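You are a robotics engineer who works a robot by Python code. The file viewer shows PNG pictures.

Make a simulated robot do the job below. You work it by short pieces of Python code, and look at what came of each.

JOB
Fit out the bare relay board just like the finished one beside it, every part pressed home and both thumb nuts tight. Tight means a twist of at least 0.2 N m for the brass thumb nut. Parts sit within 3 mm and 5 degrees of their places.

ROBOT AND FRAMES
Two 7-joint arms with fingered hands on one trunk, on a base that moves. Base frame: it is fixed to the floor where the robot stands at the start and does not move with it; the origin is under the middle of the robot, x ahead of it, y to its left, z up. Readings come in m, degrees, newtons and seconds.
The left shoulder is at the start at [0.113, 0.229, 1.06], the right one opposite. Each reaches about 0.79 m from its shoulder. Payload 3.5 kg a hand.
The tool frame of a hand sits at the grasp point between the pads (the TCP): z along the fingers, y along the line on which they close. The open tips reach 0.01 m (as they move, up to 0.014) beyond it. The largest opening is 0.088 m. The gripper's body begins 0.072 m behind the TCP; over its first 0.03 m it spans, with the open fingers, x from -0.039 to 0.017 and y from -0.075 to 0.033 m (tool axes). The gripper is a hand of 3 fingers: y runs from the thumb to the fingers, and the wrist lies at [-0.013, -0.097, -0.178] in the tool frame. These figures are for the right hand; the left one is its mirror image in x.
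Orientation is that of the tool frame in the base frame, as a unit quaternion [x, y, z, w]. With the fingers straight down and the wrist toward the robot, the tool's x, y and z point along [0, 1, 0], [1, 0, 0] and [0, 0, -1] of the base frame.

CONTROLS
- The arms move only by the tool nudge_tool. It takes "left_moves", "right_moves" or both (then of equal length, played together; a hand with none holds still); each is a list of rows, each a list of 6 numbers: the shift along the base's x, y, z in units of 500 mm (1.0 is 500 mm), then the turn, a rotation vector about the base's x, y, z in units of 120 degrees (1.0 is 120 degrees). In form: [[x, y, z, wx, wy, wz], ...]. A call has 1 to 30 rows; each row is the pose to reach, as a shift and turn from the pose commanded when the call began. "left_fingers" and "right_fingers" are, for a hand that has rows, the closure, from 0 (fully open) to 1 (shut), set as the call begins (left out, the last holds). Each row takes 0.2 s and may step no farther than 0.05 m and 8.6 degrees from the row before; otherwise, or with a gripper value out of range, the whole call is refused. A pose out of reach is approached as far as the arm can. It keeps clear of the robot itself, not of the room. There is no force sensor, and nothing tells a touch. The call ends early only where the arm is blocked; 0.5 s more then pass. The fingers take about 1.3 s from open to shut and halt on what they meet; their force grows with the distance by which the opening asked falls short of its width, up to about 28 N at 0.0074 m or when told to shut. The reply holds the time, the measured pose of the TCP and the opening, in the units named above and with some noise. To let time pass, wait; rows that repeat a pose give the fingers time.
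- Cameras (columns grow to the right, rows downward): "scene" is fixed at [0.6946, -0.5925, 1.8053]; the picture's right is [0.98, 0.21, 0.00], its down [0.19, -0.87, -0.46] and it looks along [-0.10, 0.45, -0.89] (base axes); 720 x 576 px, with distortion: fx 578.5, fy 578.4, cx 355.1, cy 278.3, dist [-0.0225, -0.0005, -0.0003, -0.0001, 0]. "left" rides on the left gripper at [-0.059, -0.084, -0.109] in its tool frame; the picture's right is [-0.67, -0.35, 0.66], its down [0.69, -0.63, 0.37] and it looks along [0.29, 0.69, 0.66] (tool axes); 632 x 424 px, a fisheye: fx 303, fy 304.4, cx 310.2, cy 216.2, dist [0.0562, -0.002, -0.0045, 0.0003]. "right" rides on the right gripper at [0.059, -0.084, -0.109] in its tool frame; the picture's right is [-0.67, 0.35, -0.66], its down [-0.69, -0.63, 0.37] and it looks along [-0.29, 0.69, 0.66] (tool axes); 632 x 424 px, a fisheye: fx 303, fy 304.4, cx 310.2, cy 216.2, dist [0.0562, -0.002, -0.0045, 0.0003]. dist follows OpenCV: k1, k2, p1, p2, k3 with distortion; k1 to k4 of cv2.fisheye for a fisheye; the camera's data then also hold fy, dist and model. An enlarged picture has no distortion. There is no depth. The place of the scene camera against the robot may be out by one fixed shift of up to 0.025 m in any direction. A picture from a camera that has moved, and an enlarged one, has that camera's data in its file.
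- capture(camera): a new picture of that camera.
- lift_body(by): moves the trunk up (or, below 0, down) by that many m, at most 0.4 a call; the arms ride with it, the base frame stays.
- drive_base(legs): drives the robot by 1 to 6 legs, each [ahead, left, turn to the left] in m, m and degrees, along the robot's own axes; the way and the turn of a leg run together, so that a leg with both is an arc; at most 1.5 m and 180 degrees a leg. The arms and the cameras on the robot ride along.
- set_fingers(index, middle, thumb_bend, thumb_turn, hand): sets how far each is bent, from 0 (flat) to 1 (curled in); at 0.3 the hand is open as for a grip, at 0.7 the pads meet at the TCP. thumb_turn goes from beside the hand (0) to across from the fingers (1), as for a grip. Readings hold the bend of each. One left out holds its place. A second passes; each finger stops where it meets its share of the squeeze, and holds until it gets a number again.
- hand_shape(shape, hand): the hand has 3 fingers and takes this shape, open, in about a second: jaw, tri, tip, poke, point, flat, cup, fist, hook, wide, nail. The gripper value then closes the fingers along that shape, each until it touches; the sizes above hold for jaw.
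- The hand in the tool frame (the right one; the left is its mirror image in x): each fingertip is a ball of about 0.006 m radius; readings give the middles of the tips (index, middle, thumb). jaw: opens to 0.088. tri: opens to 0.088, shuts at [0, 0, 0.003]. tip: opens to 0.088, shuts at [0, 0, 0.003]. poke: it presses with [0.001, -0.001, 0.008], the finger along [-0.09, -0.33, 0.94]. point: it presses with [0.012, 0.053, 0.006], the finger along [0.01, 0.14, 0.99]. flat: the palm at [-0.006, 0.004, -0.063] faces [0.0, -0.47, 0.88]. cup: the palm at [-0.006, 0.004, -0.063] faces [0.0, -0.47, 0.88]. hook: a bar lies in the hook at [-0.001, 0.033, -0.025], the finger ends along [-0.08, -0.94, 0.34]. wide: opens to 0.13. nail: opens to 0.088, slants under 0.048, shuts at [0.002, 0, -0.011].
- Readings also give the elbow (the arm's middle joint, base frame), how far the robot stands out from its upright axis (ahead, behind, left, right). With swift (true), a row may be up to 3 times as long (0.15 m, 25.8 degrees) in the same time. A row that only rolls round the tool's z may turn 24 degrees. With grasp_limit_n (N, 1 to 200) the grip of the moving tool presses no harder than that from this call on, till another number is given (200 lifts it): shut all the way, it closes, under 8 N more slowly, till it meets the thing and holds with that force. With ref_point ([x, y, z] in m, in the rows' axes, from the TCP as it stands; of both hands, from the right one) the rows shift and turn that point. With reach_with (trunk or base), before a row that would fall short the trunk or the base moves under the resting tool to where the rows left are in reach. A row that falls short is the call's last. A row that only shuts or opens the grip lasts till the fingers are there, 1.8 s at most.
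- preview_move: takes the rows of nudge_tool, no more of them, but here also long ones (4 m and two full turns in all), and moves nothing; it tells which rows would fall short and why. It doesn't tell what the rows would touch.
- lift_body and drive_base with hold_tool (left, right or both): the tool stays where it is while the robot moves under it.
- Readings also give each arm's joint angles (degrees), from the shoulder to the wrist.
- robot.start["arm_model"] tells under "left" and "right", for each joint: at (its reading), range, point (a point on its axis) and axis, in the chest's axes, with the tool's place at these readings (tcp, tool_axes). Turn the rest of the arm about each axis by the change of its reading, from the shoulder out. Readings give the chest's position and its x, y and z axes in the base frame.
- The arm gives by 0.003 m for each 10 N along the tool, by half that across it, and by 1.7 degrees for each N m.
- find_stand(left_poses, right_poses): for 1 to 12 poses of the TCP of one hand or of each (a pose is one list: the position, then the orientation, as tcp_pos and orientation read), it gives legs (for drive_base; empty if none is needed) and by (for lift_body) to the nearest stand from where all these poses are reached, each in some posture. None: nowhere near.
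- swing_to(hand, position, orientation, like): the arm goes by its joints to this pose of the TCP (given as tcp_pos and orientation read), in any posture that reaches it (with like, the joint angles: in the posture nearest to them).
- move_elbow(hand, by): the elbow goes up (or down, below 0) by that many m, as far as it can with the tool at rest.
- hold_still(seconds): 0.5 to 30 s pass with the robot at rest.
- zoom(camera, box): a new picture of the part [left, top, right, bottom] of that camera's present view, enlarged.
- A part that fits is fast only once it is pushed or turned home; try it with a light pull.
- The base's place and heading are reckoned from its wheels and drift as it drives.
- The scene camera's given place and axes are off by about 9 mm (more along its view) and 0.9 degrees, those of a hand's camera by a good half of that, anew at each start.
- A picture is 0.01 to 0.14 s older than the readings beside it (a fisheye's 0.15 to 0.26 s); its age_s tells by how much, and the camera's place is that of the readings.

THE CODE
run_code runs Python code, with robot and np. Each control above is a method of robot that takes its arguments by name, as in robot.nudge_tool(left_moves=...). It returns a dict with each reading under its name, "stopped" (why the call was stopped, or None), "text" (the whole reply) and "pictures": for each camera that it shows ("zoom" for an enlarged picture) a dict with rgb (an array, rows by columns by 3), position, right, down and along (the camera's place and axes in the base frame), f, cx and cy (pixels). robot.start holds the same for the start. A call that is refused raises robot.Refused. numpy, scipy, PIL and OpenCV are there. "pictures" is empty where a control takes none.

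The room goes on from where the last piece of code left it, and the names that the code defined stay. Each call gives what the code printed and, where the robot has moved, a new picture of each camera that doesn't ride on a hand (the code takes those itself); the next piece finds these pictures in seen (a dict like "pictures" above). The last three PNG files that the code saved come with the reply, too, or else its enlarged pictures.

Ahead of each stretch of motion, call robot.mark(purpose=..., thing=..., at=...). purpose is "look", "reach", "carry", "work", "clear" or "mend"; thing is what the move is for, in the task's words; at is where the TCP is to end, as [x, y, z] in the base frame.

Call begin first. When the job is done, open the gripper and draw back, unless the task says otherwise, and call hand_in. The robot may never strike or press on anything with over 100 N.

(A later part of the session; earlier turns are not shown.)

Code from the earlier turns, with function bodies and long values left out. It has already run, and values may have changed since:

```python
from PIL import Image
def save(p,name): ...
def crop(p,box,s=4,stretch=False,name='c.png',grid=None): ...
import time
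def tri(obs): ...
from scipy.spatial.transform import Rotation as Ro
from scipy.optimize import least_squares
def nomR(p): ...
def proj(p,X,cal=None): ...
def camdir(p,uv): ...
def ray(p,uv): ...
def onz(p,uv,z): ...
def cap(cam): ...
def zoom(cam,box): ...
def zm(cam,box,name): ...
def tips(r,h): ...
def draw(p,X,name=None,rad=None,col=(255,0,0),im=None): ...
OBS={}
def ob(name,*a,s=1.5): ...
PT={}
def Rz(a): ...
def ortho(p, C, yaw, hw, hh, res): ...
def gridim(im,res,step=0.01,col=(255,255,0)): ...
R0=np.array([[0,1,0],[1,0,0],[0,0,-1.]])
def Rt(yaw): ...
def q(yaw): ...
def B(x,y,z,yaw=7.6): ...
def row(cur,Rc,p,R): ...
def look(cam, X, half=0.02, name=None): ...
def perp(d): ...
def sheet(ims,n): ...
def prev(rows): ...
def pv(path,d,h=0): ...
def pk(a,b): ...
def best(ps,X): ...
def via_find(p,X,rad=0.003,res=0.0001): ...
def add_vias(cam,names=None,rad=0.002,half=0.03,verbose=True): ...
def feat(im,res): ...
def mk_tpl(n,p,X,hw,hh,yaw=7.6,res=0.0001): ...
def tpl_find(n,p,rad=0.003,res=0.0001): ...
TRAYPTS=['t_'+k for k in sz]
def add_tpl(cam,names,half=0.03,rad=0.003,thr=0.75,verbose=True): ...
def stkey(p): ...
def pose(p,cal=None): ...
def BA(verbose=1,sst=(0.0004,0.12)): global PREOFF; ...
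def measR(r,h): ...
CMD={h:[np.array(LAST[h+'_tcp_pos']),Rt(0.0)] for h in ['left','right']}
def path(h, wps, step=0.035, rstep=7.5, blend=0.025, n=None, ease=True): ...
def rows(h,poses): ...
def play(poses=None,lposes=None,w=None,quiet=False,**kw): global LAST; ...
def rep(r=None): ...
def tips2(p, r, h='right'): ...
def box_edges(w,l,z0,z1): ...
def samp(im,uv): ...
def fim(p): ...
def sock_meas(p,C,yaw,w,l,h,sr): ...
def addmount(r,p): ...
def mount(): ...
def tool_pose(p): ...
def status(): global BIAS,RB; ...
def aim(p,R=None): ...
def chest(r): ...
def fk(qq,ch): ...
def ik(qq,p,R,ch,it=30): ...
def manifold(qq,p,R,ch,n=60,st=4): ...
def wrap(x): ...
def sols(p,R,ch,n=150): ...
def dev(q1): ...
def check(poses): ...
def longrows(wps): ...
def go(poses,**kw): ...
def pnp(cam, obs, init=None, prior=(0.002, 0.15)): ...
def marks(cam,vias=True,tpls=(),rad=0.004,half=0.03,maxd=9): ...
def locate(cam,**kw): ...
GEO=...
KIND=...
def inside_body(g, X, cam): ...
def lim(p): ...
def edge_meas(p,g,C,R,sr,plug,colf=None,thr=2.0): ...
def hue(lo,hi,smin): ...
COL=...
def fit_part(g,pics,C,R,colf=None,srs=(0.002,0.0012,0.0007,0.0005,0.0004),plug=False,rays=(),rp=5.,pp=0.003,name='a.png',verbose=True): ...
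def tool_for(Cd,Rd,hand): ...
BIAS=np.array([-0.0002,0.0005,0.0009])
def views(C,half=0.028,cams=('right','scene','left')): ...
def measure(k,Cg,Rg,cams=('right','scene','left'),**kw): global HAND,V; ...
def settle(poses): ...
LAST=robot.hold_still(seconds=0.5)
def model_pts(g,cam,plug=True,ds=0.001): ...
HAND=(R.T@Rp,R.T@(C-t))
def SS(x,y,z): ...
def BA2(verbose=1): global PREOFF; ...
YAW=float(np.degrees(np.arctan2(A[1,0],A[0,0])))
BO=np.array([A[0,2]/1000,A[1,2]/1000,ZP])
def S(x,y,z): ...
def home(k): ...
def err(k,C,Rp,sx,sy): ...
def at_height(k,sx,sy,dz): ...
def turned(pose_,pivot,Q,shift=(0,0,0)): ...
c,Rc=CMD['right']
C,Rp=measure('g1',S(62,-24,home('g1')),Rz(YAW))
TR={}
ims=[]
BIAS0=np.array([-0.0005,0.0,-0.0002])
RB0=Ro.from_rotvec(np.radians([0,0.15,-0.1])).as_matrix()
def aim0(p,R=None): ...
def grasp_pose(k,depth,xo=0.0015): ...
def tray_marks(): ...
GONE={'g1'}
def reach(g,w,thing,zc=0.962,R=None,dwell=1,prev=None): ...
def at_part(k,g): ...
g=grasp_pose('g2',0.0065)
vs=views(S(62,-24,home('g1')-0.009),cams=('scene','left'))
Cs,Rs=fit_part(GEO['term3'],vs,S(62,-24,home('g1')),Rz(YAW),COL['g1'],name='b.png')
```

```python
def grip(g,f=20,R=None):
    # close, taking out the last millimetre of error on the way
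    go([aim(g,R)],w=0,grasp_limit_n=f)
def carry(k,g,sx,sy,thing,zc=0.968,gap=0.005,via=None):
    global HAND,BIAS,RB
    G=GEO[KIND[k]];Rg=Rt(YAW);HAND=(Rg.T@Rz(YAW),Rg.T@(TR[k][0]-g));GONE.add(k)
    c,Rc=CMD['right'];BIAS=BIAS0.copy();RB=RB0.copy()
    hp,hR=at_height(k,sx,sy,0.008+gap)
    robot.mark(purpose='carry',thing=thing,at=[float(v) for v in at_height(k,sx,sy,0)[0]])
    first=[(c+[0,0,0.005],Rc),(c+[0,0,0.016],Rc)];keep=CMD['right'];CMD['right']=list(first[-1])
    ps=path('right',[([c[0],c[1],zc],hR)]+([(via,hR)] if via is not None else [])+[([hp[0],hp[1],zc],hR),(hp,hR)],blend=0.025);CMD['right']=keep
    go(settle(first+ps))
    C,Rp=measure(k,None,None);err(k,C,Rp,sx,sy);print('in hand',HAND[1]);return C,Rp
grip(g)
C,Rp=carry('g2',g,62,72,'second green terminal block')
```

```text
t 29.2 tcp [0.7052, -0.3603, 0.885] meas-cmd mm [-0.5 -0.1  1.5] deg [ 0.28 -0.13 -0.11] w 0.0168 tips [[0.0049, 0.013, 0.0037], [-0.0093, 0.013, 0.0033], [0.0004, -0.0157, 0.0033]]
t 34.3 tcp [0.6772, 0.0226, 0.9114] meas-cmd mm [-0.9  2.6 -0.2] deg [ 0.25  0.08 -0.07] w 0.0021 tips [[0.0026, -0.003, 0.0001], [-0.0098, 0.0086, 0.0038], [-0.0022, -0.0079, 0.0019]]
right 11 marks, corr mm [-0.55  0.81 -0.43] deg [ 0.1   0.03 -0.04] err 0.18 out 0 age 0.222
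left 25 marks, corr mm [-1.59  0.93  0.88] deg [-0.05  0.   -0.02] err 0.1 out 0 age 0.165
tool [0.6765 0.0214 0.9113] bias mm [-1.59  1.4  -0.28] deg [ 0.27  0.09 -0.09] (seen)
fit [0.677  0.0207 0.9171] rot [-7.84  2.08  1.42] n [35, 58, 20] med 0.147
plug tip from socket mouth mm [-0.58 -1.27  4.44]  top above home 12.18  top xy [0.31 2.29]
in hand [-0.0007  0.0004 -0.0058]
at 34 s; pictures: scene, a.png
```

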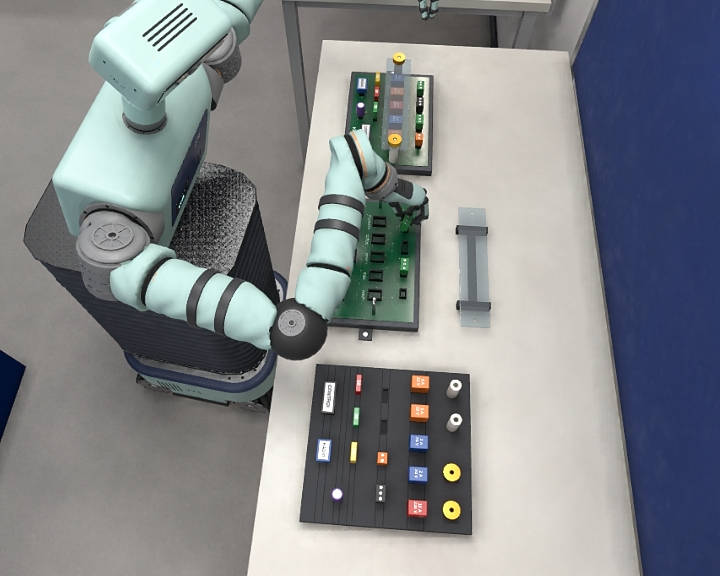

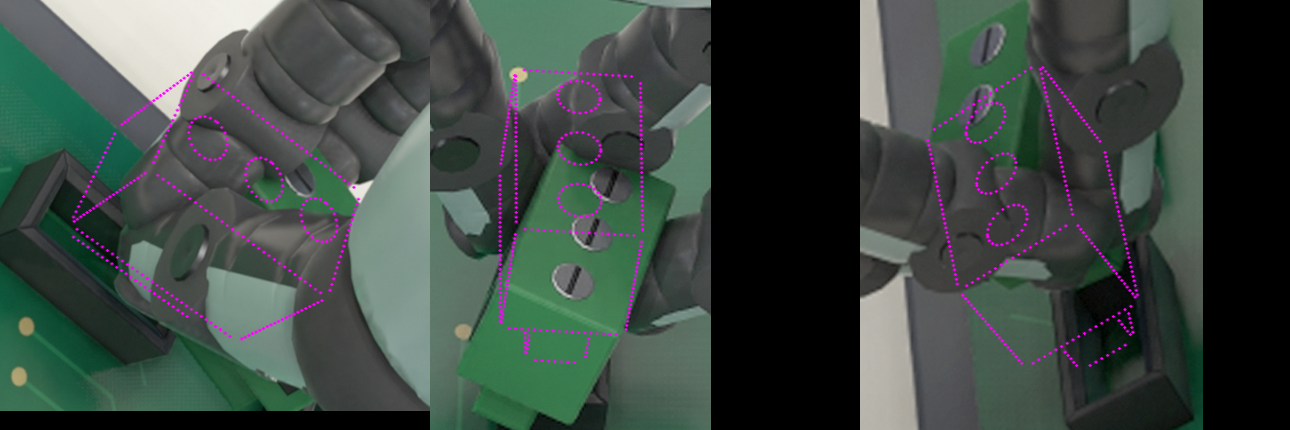

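```python
R,t=status()
V=[look('right',t-[0,0.008,0.005],0.04,'a'),look('scene',t-[0,0.008,0.005],0.045,'b'),look('left',t-[0,0.008,0.005],0.045,'c')]
```

```text
tool [0.6765 0.0214 0.9113] bias mm [-1.59  1.4  -0.28] deg [ 0.27  0.09 -0.09] (seen)
at 34 s; pictures: a.png, b.png, c.png
```

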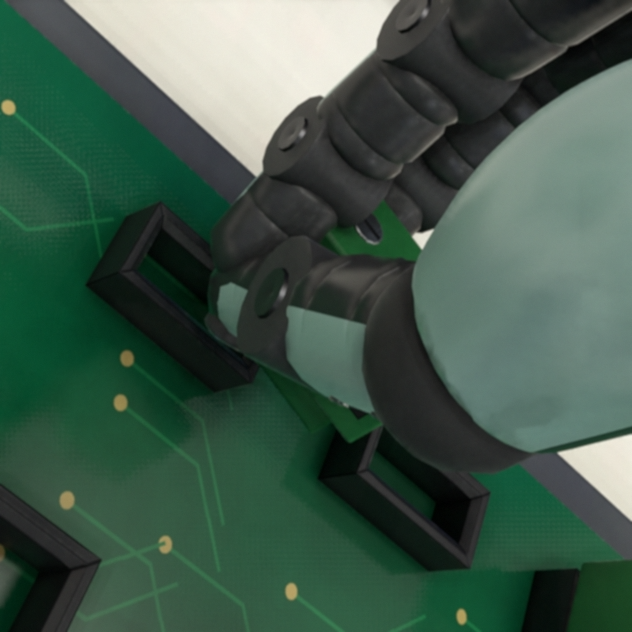

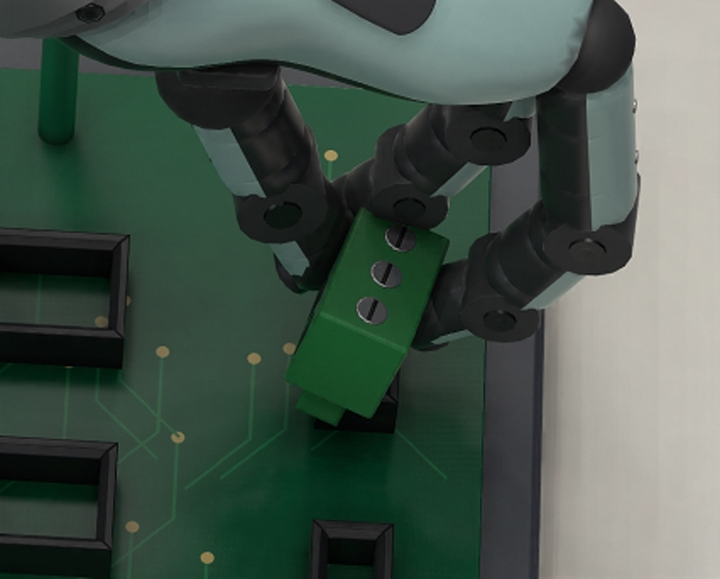

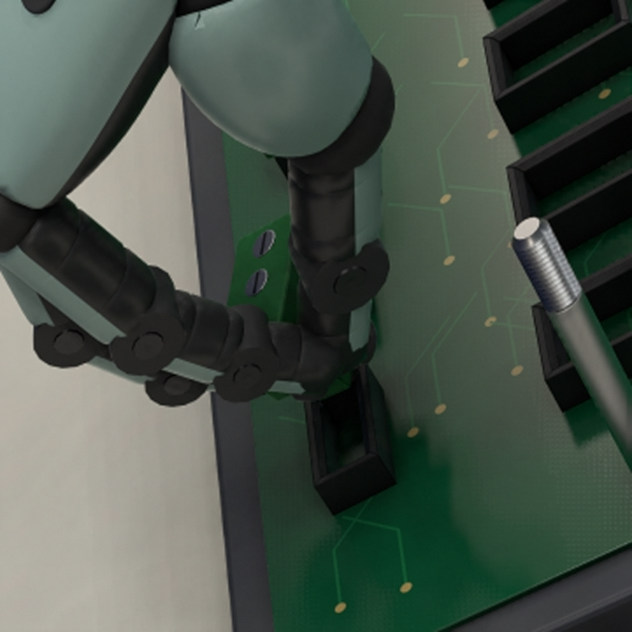

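```python
s_m,e1=tri([(V[1],(386,274)),(V[2],(257,283))]);s_n,e2=tri([(V[1],(372,311)),(V[2],(264,243))]);s_p,e3=tri([(V[1],(400,238)),(V[0],(370,229))]);print(s_p,s_m,s_n,e1,e2,e3)
yv=(s_p-s_n);print(np.linalg.norm(yv));yv/=np.linalg.norm(yv)
bestf=None
pix={(-1,-1,0):(321,314),(1,-1,0):(408,348),(1,1,0):(449,238),(-1,-1,1):(286,380),(1,-1,1):(373,418),(-1,1,0):(362,208)}
def f(x):
    Rr=Ro.from_rotvec(x[3:]).as_matrix()@Rz(YAW);Cc=x[:3]
    r=[(proj(V[1],Cc+Rr@[a*.0073,b*.0123,-c*.018])[0]-uv)/6 for (a,b,c),uv in pix.items()]
    r+=[(Cc+Rr@[0,y,.0004]-s)*1000 for y,s in((.008,s_p),(0,s_m),(-.008,s_n))]
    return np.concatenate(r)
x=least_squares(f,np.r_[s_m,0,0,-0.3]).x
C,Rp=fit_part(GEO['term3'],V,x[:3],Ro.from_rotvec(x[3:]).as_matrix()@Rz(YAW),COL['g2'],srs=(0.001,0.0007,0.0005,0.0004),plug=True)
HAND=(R.T@Rp,R.T@(C-t));print(HAND[1])
print('tips in part frame mm',np.round((t+np.array(LAST['right_fingertips'])@R.T-C)@Rp*1000,1))
tp_,tR=tool_for(S(62,72,home('g2')+0.008),Rz(YAW),HAND);print('tool',Rz(-YAW)@(tp_-BO),'axes (board)',Rz(-YAW)@tR)
print('wrist',Rz(-YAW)@(tp_+tR@[-0.013,-0.097,-0.178]-BO),'cam',Rz(-YAW)@(tp_+tR@[0.059,-0.084,-0.109]-BO))
```

```text
[0.6813 0.0166 0.9174] [0.68   0.0091 0.9181] [0.6788 0.0011 0.9194] [np.float64(0.3), np.float64(0.3)] [np.float64(0.6), np.float64(0.6)] [np.float64(0.1), np.float64(0.1)]
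0.015853144019597913
fit [0.6802 0.009  0.9178] rot [ -7.02  13.13 -16.35] n [51, 155, 67] med 0.115
[-0.0127  0.0021 -0.0065]
tips in part frame mm [[ -7.9  14.3  -6.2]
 [  7.3   6.1  -8.1]
 [-10.7   8.7  -9.6]]
tool [0.0578 0.0848 0.0294] axes (board) [[-0.2934  0.9334  0.2065]
 [ 0.9516  0.2645  0.1566]
 [ 0.0916  0.2425 -0.9658]]
wrist [-0.0657  0.0189  0.1766] cam [-0.0604  0.1016  0.1197]
at 34 s; pictures: a.png
```

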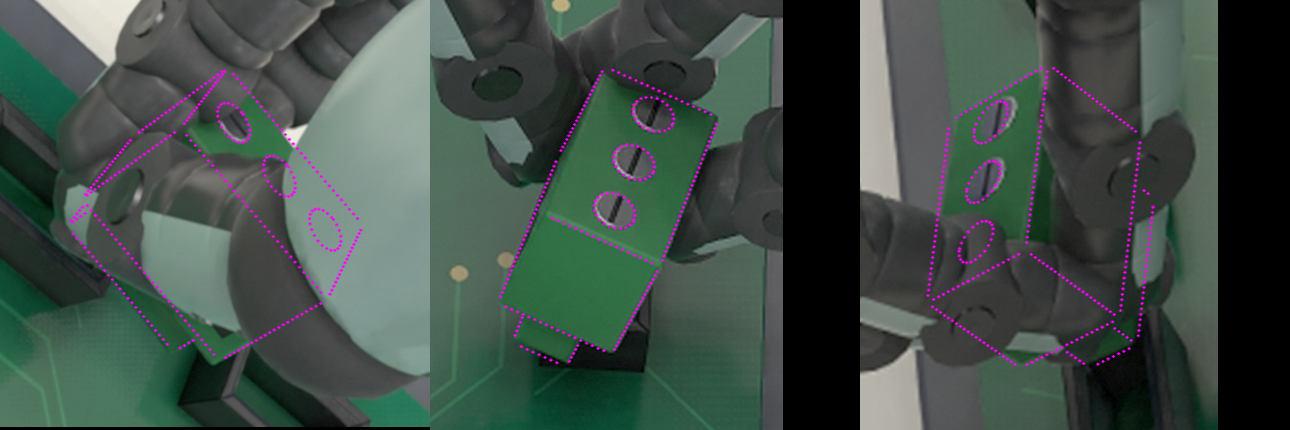

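```python
robot.mark(purpose='mend',thing='second green terminal block, askew in the fingers',at=[float(v) for v in at_height('g2',62,72,0.003)[0]])
go(settle(path('right',[at_height('g2',62,72,0.0125)],rstep=6)))
C,Rp=measure('g2',None,None,plug=True);err('g2',C,Rp,62,72);print(HAND[1]);save(V[1],'b.png');save(V[2],'c.png')
```

```text
t 35.9 tcp [0.6726, 0.0286, 0.9139] meas-cmd mm [-0.  -0.3  1.8] deg [-0.33 -0.06 -0.12] w 0.0007 tips [[0.0045, -0.0049, -0.0012], [-0.0108, 0.0078, 0.0044], [-0.0021, -0.0073, 0.0016]]
right 9 marks, corr mm [-1.73 -0.31 -0.03] deg [-0.01  0.02  0.07] err 0.25 out 0 age 0.235
left 23 marks, corr mm [-1.32  0.74  0.85] deg [-0.05  0.03 -0.02] err 0.08 out 0 age 0.178
tool [0.6713 0.0289 0.9122] bias mm [-1.35 -0.04  0.15] deg [-0.27 -0.02 -0.05] (seen)
fit [0.6756 0.0161 0.918 ] rot [ 0.69 -2.15 -4.3 ] n [51, 171, 101] med 0.1
plug tip from socket mouth mm [-0.69 -1.81  5.07]  top above home 13.05  top xy [-1.68 -2.08]
[-0.0129  0.0003 -0.007 ]
at 36 s; pictures: scene, a.png, b.png, c.png
```

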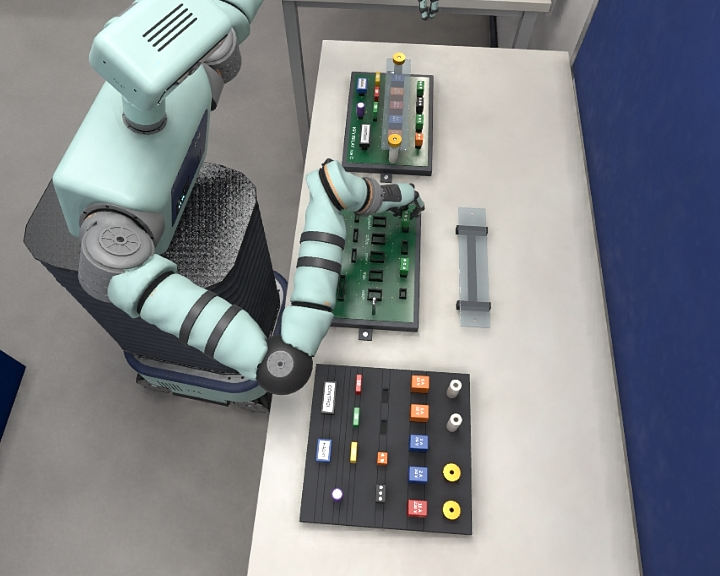

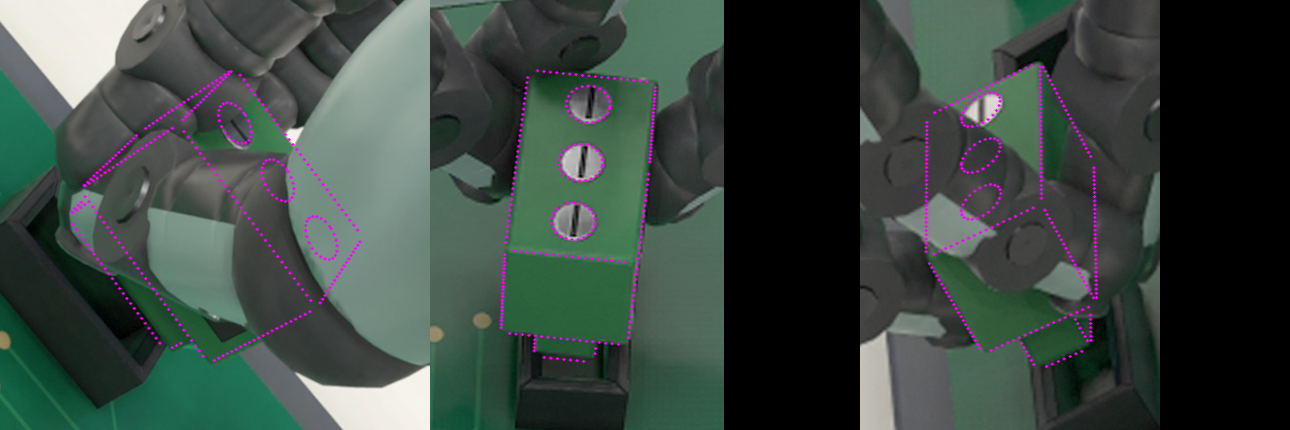

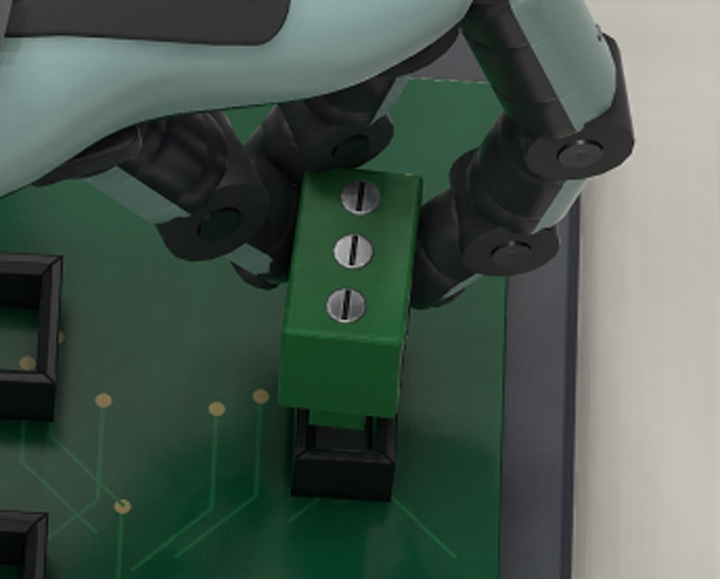

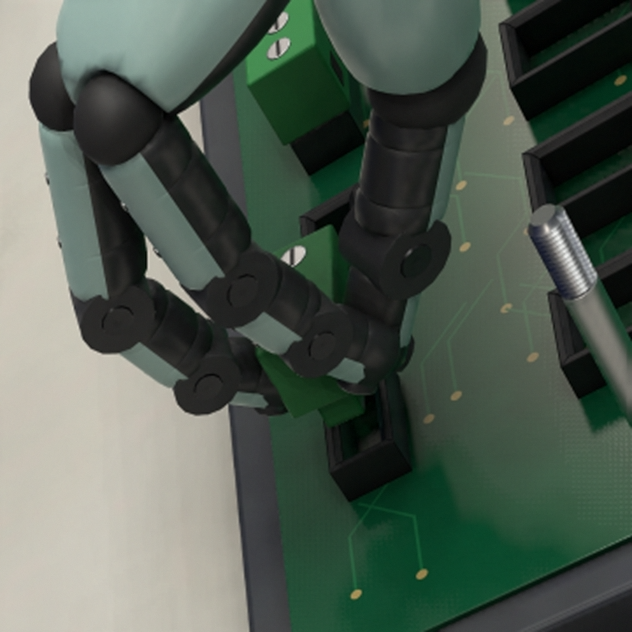

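```python
go(settle([at_height('g2',62,72,d) for d in(0.0105,0.0075,0.005,0.003)]))
C,Rp=measure('g2',S(62,72,home('g2')+0.004),Rz(YAW));err('g2',C,Rp,62,72);print(HAND[1]);save(V[1],'b.png');save(V[2],'c.png')
```

```text
t 37.2 tcp [0.6743, 0.0302, 0.904] meas-cmd mm [ 1.4 -0.5  2. ] deg [-0.06  0.03 -0.07] w 0.0006 tips [[0.0042, -0.0061, -0.0009], [-0.0088, 0.0092, 0.0055], [-0.001, -0.0086, 0.0024]]
right 9 marks, corr mm [-0.97  1.04  0.29] deg [-0.02  0.    0.08] err 0.35 out 0 age 0.232
left 23 marks, corr mm [-1.6   0.98  0.84] deg [-0.06  0.   -0.01] err 0.14 out 0 age 0.175
tool [0.6718 0.0309 0.9042] bias mm [-1.    0.2   2.25] deg [0.02 0.05 0.04] (seen)
fit [0.6785 0.0183 0.9092] rot [-4.19  3.2   0.58] n [10, 130, 73] med 0.099
plug tip from socket mouth mm [ 0.05 -2.23 -3.65]  top above home 4.24  top xy [ 1.49 -0.33]
[-0.0138  0.001  -0.0061]
at 37 s; pictures: scene, a.png, b.png, c.png
```

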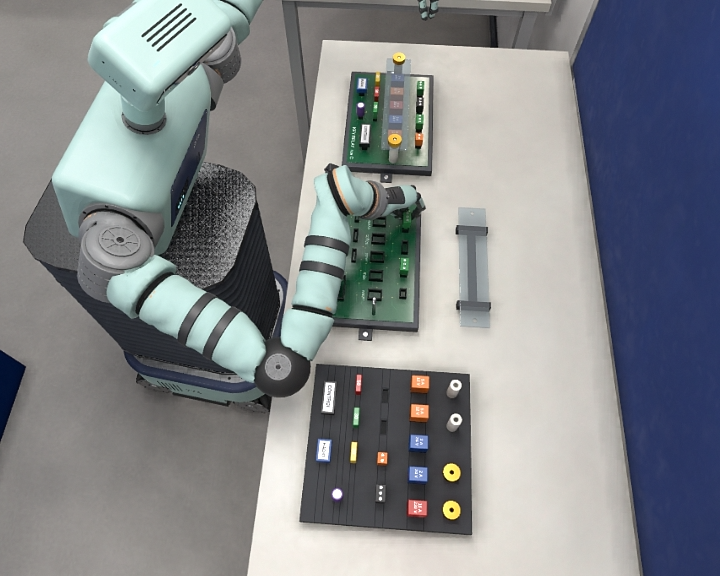

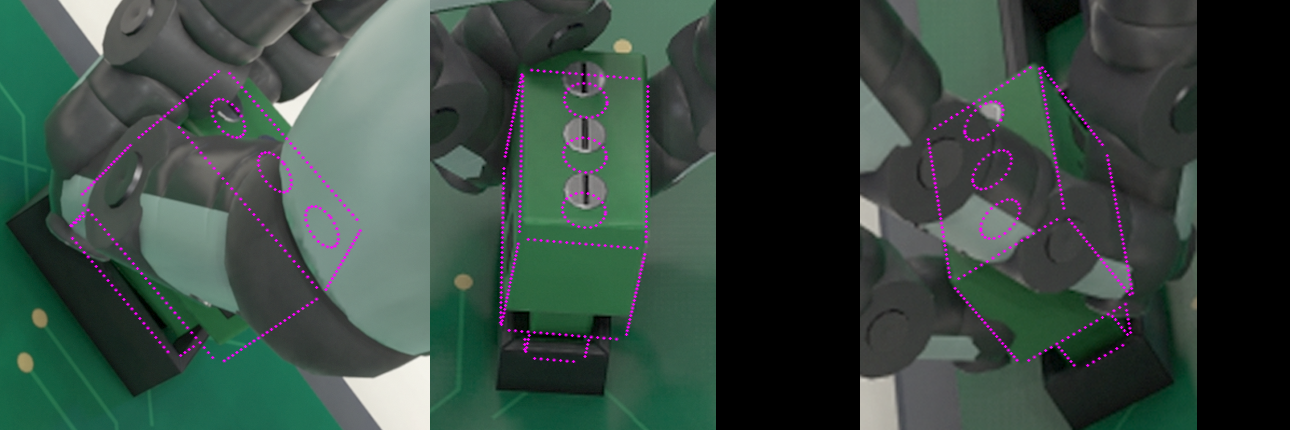

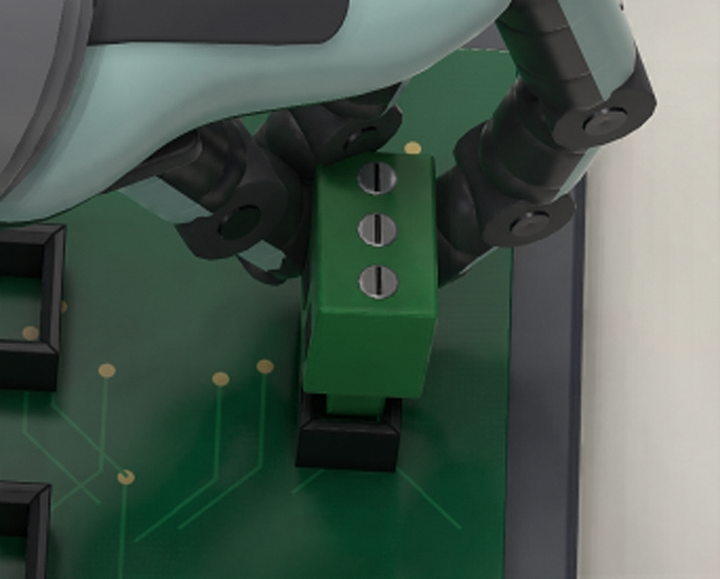

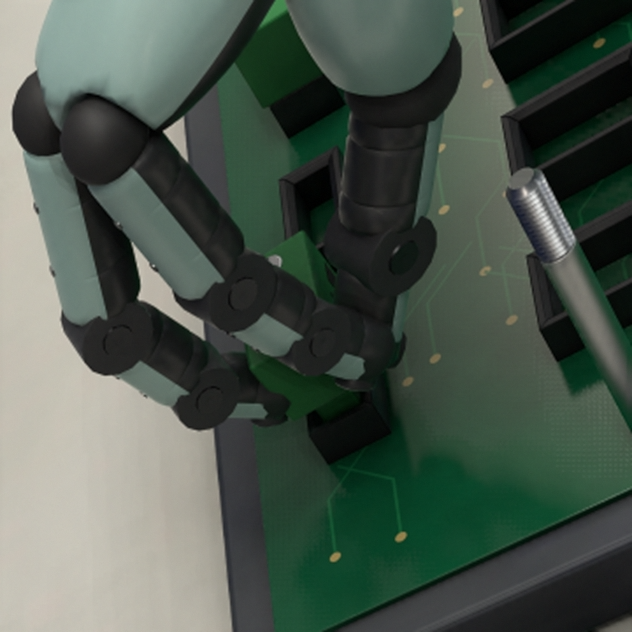

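```python
def score(g,pics,C,R,colf):
    n=0
    for p in pics:
        M=edge_meas(p,g,C,R,0.0006,False,colf)
        if len(M['X']): r=((proj(p,C+M['X']@R.T)-M['m'])*M['n']).sum(1)/M['k']*1e3;n+=np.exp(-0.5*(r/0.2)**2).sum()
    return n
def fit_multi(g,pics,C,R,colf,n=10,sp=0.0015,sr=4,piv=0.5,**kw):
    res=[];rg=np.random.default_rng(1)
    for i in range(n):
        dR=Ro.from_rotvec(np.radians(rg.normal(0,sr,3))*(i>0)).as_matrix();pv=R@[0,0,-g['h']*piv]
        Ci=C+pv-dR@pv+rg.normal(0,sp,3)*(i>0)
        c,r=fit_part(g,pics,Ci,dR@R,colf,srs=(0.0025,0.0015,0.0008,0.0005),name=None,verbose=False,rp=10,pp=0.006);res.append((score(g,pics,c,r,colf),c,r))
    res.sort(key=lambda a:-a[0]);print('scores',[int(a[0]) for a in res[:6]])
    return fit_part(g,pics,res[0][1],res[0][2],colf,srs=(0.0006,0.0004,0.0004),**kw)
t0=time.time()
C,Rp=fit_multi(GEO['term3'],V,S(62,74,home('g2')+0.006),Rz(YAW)@Ro.from_rotvec(np.radians([-8,3,2])).as_matrix(),COL['g2']);err('g2',C,Rp,62,72);print(time.time()-t0)
```

```text
scores [222, 222, 222, 221, 221, 191]
fit [0.678  0.0199 0.9109] rot [-3.52  2.58  1.81] n [40, 187, 73] med 0.088
plug tip from socket mouth mm [ 0.05 -0.24 -1.99]  top above home 5.93  top xy [1.2  1.37]
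6.481765031814575
at 37 s; pictures: a.png
```

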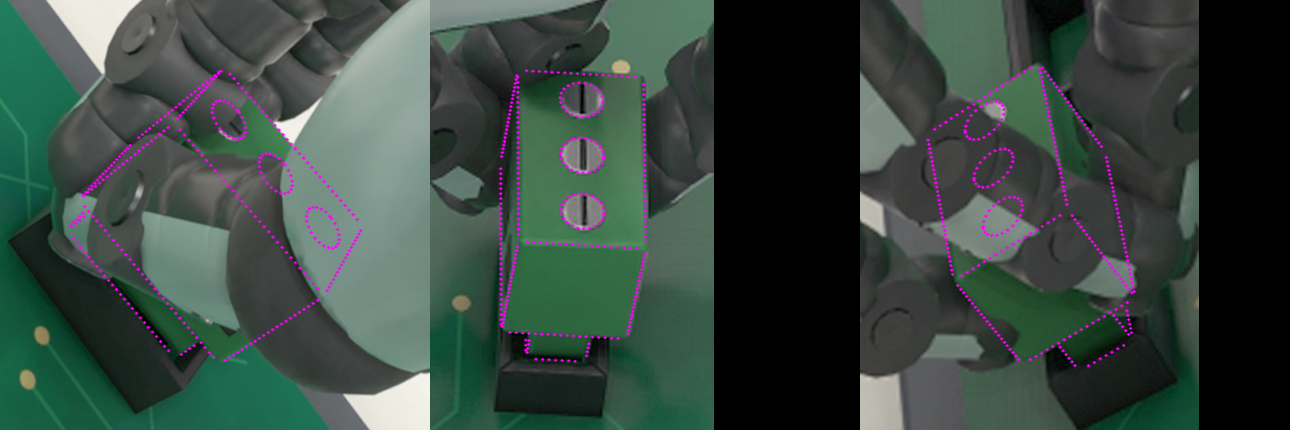

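```python
def straighten(k,C,Rp,sx,sy,dz,gain=1.0,n=3):
    G=GEO[KIND[k]];tip=C+Rp@[0,0,-G['h']-G['ph']];rv=Ro.from_matrix(Rz(YAW)@Rp.T).as_rotvec()*gain
    cm=tuple(CMD['right']);piv=tip-BIAS;sh=(S(sx,sy,0)-tip)*[1,1,0]
    return [turned(cm,piv,Ro.from_rotvec(rv*min(1,(i+1)/(n-1))).as_matrix(),sh*min(1,(i+1)/(n-1))+[0,0,-dz*((i+1)/n)**1.5]) for i in range(n)]
def measure(k,Cg,Rg,cams=('right','scene','left'),n=6,**kw):
    global HAND,V
    g=GEO[KIND[k]]
    locate('right')
    if 'left' in cams: locate('left',half=0.06)
    R,t=status()
    if HAND is not None and Cg is None: Cg=t+R@HAND[1];Rg=R@HAND[0]
    V=views(Cg-[0,0,g['h']/2],max(0.028,g.get('l',0)*0.75),cams)
    C,Rp=fit_multi(g,V,Cg,Rg,COL[k],n=n,**kw)
    HAND=(R.T@Rp,R.T@(C-t));return C,Rp
go(settle(straighten('g2',C,Rp,62,72,0.002,1.2)))
C,Rp=measure('g2',S(62,72,home('g2')+0.0045),Rz(YAW));err('g2',C,Rp,62,72);print(HAND[1]);save(V[1],'b.png')
```

```text
t 38.3 tcp [0.6731, 0.0293, 0.9053] meas-cmd mm [ 0.7 -0.3  4.6] deg [-0.19 -0.15  0.31] w 0.0006 tips [[0.0035, -0.0049, -0.0019], [-0.0088, 0.0092, 0.0055], [-0.001, -0.0086, 0.0024]]
right 9 marks, corr mm [-1.3   0.35  0.31] deg [-0.06  0.01 -0.02] err 0.23 out 0 age 0.23
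left 22 marks, corr mm [-1.58  1.25  0.73] deg [-0.08 -0.   -0.01] err 0.16 out 0 age 0.173
tool [0.671  0.0301 0.9041] bias mm [-1.4   0.52  3.39] deg [-0.03 -0.08  0.29] (seen)
scores [192, 188, 187, 187, 187, 162]
fit [0.6766 0.019  0.9105] rot [-2.13 -0.88  1.45] n [35, 156, 76] med 0.092
plug tip from socket mouth mm [ 0.1  -0.3  -2.36]  top above home 5.62  top xy [-0.31  0.66]
[-0.0114  0.0022 -0.0078]
at 38 s; pictures: scene, a.png, b.png
```

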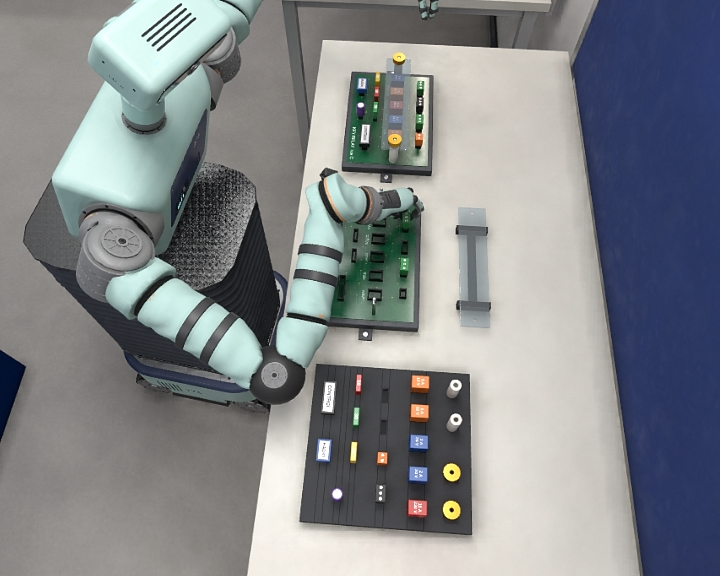

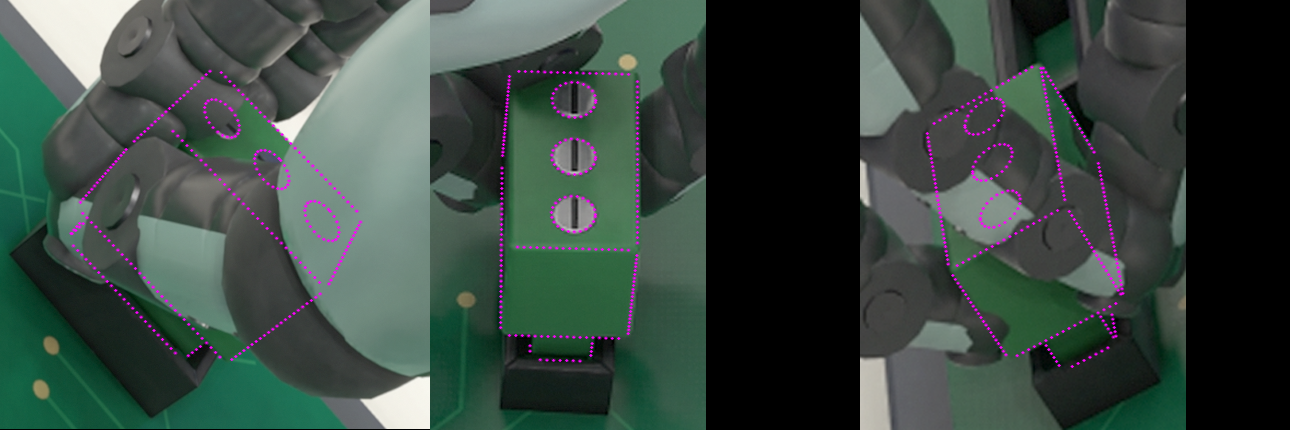

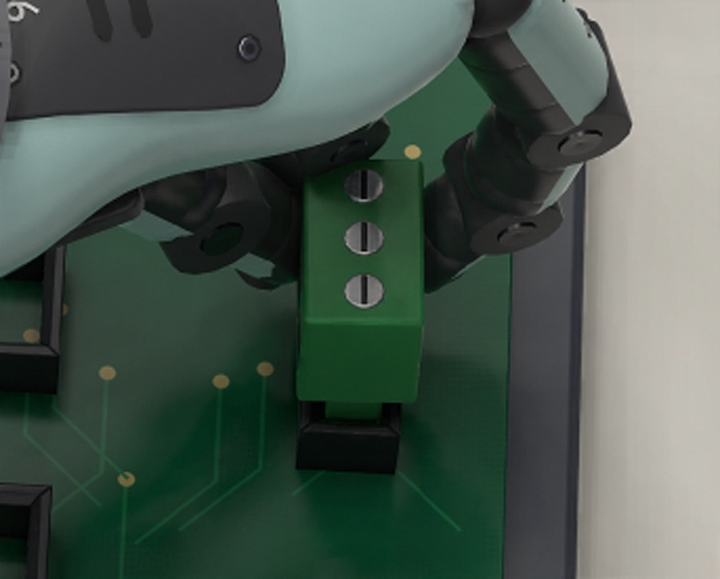

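```python
c,Rc=CMD['right']
go([(c,Rc)],w=0.036)
H0=HAND
C,Rp=measure('g2',C,Rp);err('g2',C,Rp,62,72);save(V[1],'b.png')
```

```text
t 39.8 tcp [0.6725, 0.0293, 0.8997] meas-cmd mm [ 0.1 -0.3 -1. ] deg [-0.03  0.09 -0.06] w 0.0372 tips [[0.0056, 0.0237, 0.0033], [-0.0091, 0.024, 0.0032], [0.0007, -0.0252, 0.002]]
right 8 marks, corr mm [-0.14  0.64 -1.26] deg [ 0.05  0.01 -0.14] err 0.22 out 0 age 0.227
left 21 marks, corr mm [-1.33  1.04  0.79] deg [-0.07  0.03 -0.03] err 0.09 out 0 age 0.17
tool [0.6715 0.0293 0.9   ] bias mm [-0.91 -0.29 -0.65] deg [-0.14  0.14 -0.15] (seen)
scores [313, 217, 211, 161, 150, 130]
fit [0.6765 0.0152 0.9099] rot [ 6.18 -1.64  0.58] n [81, 162, 199] med 0.086
plug tip from socket mouth mm [-0.13 -0.29 -2.83]  top above home 5.01  top xy [-0.85 -3.09]
at 40 s; pictures: scene, a.png, b.png
```

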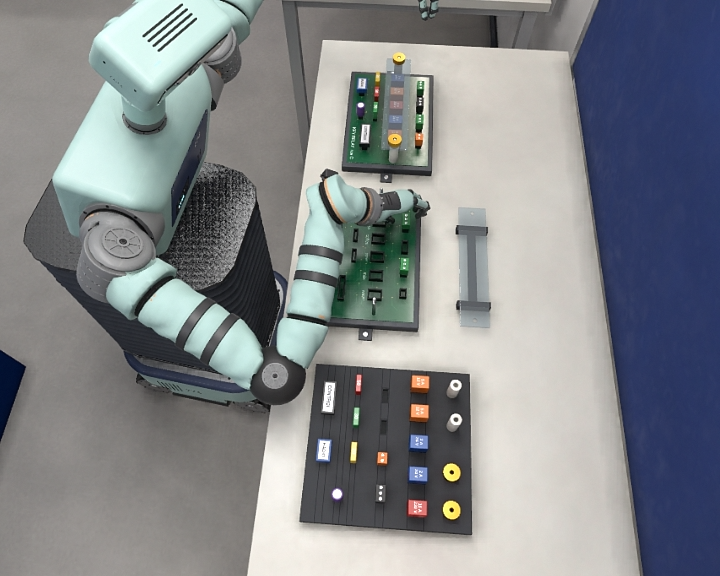

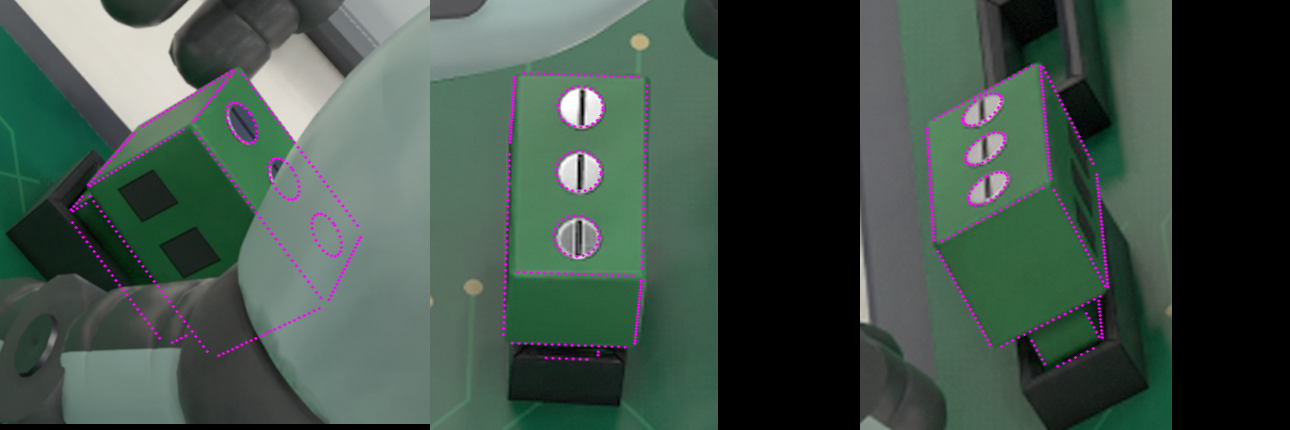

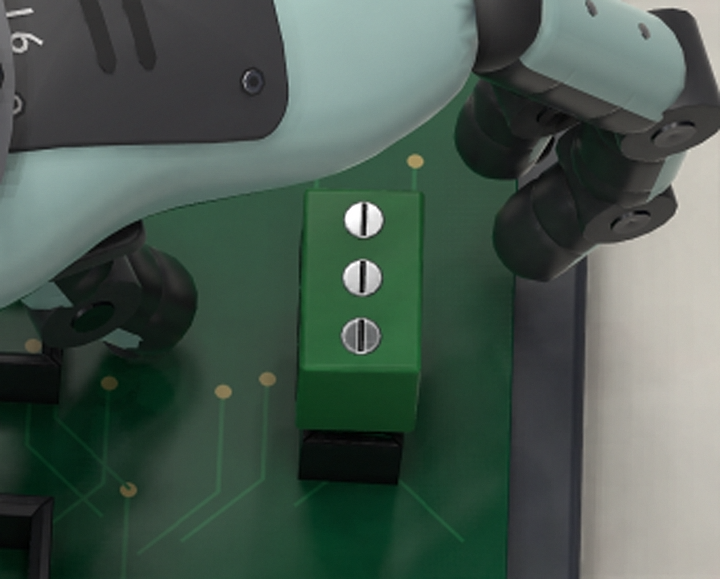

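```python
BIAS=np.array([-0.0011,0.0002,-0.0003]);RB=RB0.copy()
Rg=Rp@R0;g=C+Rg@np.array([0.0015,0.0008,0.006])
robot.mark(purpose='mend',thing='second green terminal block: grip it anew, squarely',at=[float(v) for v in g])
go(path('right',[aim(g,Rg)],rstep=7))
def shut(f=20):
    go([tuple(CMD['right'])],w=0,grasp_limit_n=f)
shut()
C,Rp=measure('g2',C,Rp);err('g2',C,Rp,62,72);print(HAND[1]);save(V[1],'b.png')
```

```text
t 41.1 tcp [0.6798, 0.0171, 0.9045] meas-cmd mm [ 1.5 -0.2  0. ] deg [-0.02  0.   -0.  ] w 0.0372 tips [[0.0056, 0.0237, 0.0033], [-0.0091, 0.024, 0.0032], [0.0007, -0.0252, 0.002]]
t 42.8 tcp [0.6801, 0.017, 0.9044] meas-cmd mm [ 1.8 -0.3 -0.1] deg [-0.01 -0.16  0.07] w 0.0137 tips [[0.0055, 0.0089, 0.0032], [-0.0094, 0.0099, 0.0024], [-0.0003, -0.0128, 0.0011]]
right 11 marks, corr mm [-0.29  0.02 -0.38] deg [0.04 0.   0.1 ] err 0.23 out 0 age 0.221
left 25 marks, corr mm [-1.53  0.76  1.17] deg [-0.02  0.01 -0.03] err 0.13 out 0 age 0.164
tool [0.678 0.017 0.905] bias mm [-0.27 -0.23  0.51] deg [ 0.01 -0.05  0.04] (seen)
scores [380, 380, 380, 380, 380, 98]
fit [0.6755 0.0149 0.9099] rot [ 6.53 -4.25  0.28] n [139, 162, 188] med 0.084
plug tip from socket mouth mm [ 0.06 -0.34 -2.8 ]  top above home 4.96  top xy [-1.86 -3.29]
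[-0.0012 -0.0026 -0.0052]
at 43 s; pictures: scene, a.png, b.png
```

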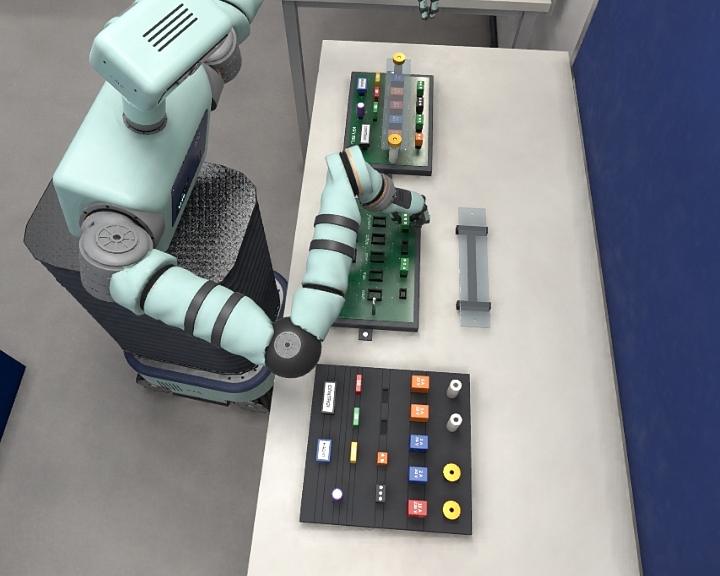

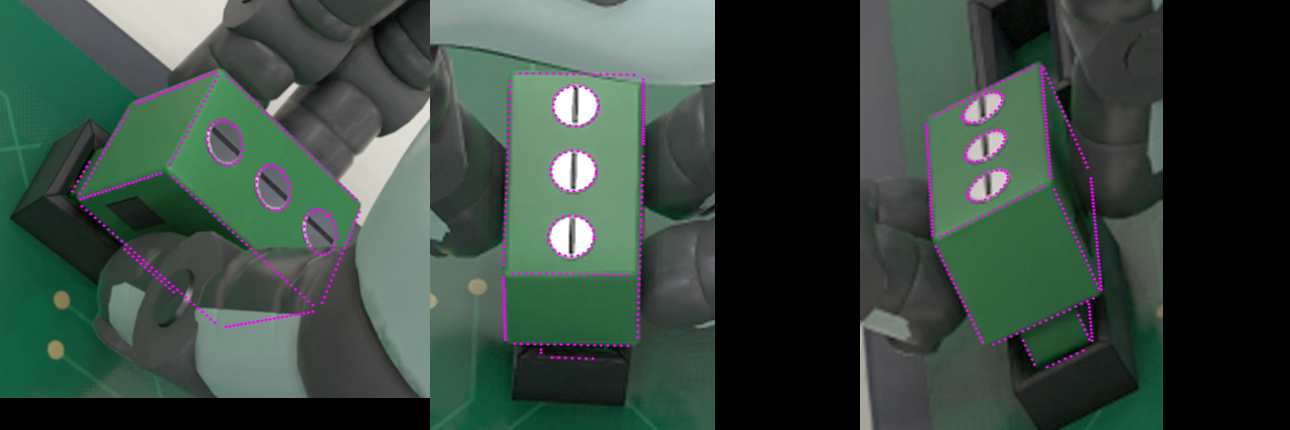

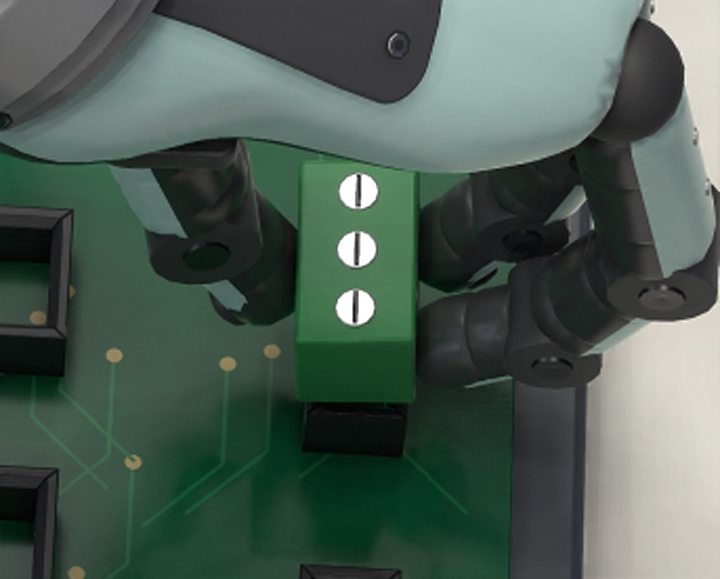

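```python
def press_rows(k,sx,sy,ds,cx=0.0008,ry=1.5):
    out=[]
    for d in ds:
        u=np.clip((0.006-d)/0.010,0,1)   # share of the pressing load; the fingers give towards the thumb
        Rd=Rz(YAW)@Ro.from_rotvec(np.radians([0,ry*u,0])).as_matrix()
        out.append(aim(*tool_for(S(sx,sy,home(k)+d)+Rz(YAW)@np.array([cx*u,0,0]),Rd,HAND)))
    return out
BIAS[2]=0.0
robot.mark(purpose='work',thing='second green terminal block',at=[float(v) for v in at_height('g2',62,72,0)[0]])
tgt=press_rows('g2',62,72,[0.004,0.001,-0.002,-0.005,-0.0075])
go(settle(path('right',[tgt[0]],n=2,ease=False)+tgt[1:]))
C,Rp=measure('g2',S(62,72,home('g2')+0.0005),Rz(YAW));err('g2',C,Rp,62,72);print(HAND[1])
```

```text
t 44.6 tcp [0.6798, 0.0197, 0.8983] meas-cmd mm [-0.3 -0.5  6.2] deg [-0.03 -0.41 -0.09] w 0.0106 tips [[0.0055, 0.0089, 0.0032], [-0.01, 0.0083, 0.0029], [-0.0003, -0.0128, 0.0011]]
right 11 marks, corr mm [ 0.09 -0.08 -0.46] deg [ 0.06 -0.01  0.03] err 0.18 out 0 age 0.217
left 26 marks, corr mm [-1.48  0.64  1.4 ] deg [-0.02 -0.09 -0.06] err 0.22 out 0 age 0.193
tool [0.6795 0.0201 0.8978] bias mm [-0.59 -0.08  5.73] deg [-0.12 -0.38 -0.11] (seen)
scores [361, 361, 361, 361, 361, 358]
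fit [0.6777 0.0186 0.9049] rot [-0.    1.2  -0.48] n [128, 164, 169] med 0.084
plug tip from socket mouth mm [ 0.22  0.14 -8.04]  top above home -0.05  top xy [0.76 0.14]
[-0.0013 -0.0024 -0.0069]
at 45 s; pictures: scene, a.png
```

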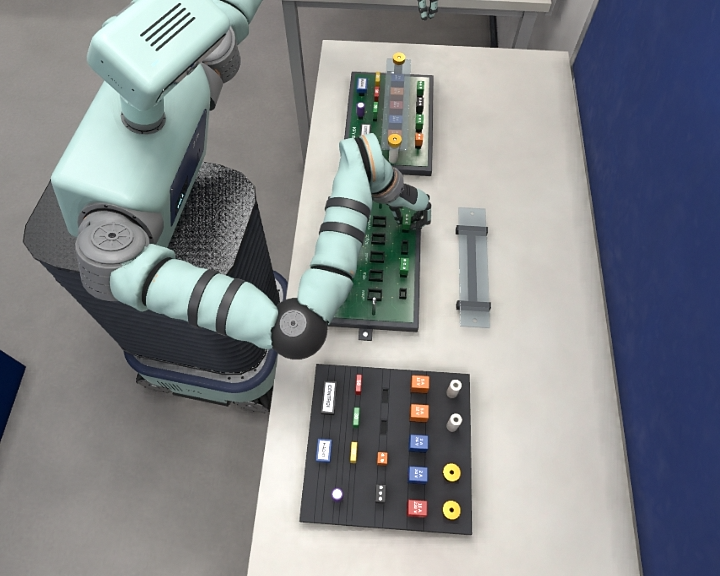

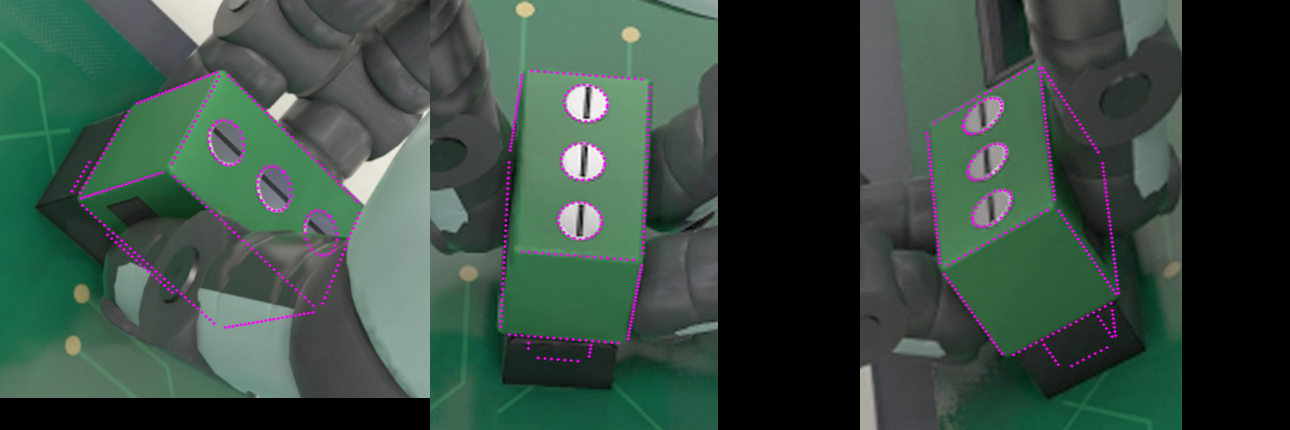

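```python
def pull(k,sx,sy,up=0.0014,back=(0,0)):
    # ease off the load (known from the arm's give), then a few newtons upward
    c,Rc=CMD['right'];load=BIAS[2]+0.0009;b=Rz(YAW)@np.array([back[0],back[1],0])
    go(settle([(c+b*0.6+[0,0,load*0.6],Rc),(c+b+[0,0,load+up],Rc)]))
    C,Rp=measure(k,S(sx,sy,home(k)),Rz(YAW),n=2,name='b.png');err(k,C,Rp,sx,sy)
    ok=C[2]-home(k)<0.0007
    print('HOLDS' if ok else 'CAME UP');return ok
def grasp_pose(k,depth,xo=0.0015):
    C_=TR[k][0];return C_+[0,0,-depth]+Rt(YAW)@np.array([xo,0.0015,0])
TRAYB=np.array([-0.0012,-0.0012,0.0005])
def reach(g,w,thing,zc=0.962,R=None,dwell=1,bias=None):
    c,Rc=CMD['right'];gp,gR=aim0(g,R);gp=g-(TRAYB if bias is None else bias)
    robot.mark(purpose='reach',thing=thing,at=[float(v) for v in g])
    ps=path('right',[([c[0],c[1],zc],gR),([gp[0],gp[1],zc],gR),(gp,gR)],blend=0.03)
    return go(settle([(c,Rc)]*dwell+ps),w=w)
if pull('g2',62,72,back=(-0.0006,0)):
    g=grasp_pose('bk',0.0065);reach(g,0.028,'black terminal block');at_part('bk',g)
```

```text
t 45.5 tcp [0.6801, 0.0214, 0.8991] meas-cmd mm [ 0.6  1.3 -1. ] deg [-0.12 -0.17 -0.01] w 0.0102 tips [[0.0035, 0.0091, 0.0029], [-0.01, 0.0083, 0.0029], [-0.0003, -0.0128, 0.0011]]
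right 11 marks, corr mm [ 0.04  0.89 -1.34] deg [-0.06 -0.01  0.02] err 0.24 out 0 age 0.215
left 26 marks, corr mm [-0.03  0.79  0.56] deg [-0.08  0.01  0.01] err 0.14 out 0 age 0.192
tool [0.6796 0.0207 0.8991] bias mm [ 0.09  0.51 -0.97] deg [-0.16 -0.09 -0.1 ] (seen)
scores [362, 362]
fit [0.6777 0.0186 0.9048] rot [ 0.08  1.17 -0.49] n [132, 158, 164] med 0.086
plug tip from socket mouth mm [ 0.26  0.17 -8.12]  top above home -0.13  top xy [0.79 0.13]
HOLDS
t 51.9 tcp [0.7203, -0.4645, 0.8855] meas-cmd mm [ 0.6 -0.4  1.6] deg [ 0.02 -0.17  0.09] w 0.0281 tips [[0.0044, 0.0203, 0.0025], [-0.0086, 0.0191, 0.0028], [0.0003, -0.021, 0.0022]]
right 8 marks, corr mm [-0.85 -0.35 -0.44] deg [0.1  0.07 0.07] err 0.3 out 0 age 0.228
tool [ 0.7181 -0.466   0.8855] bias mm [-1.59 -1.95  1.6 ] deg [ 0.05 -0.14  0.14] (seen)
tool - goal, board axes mm [-0.49 -0.7   1.1 ]
at 52 s; pictures: scene, b.png, a.png
```

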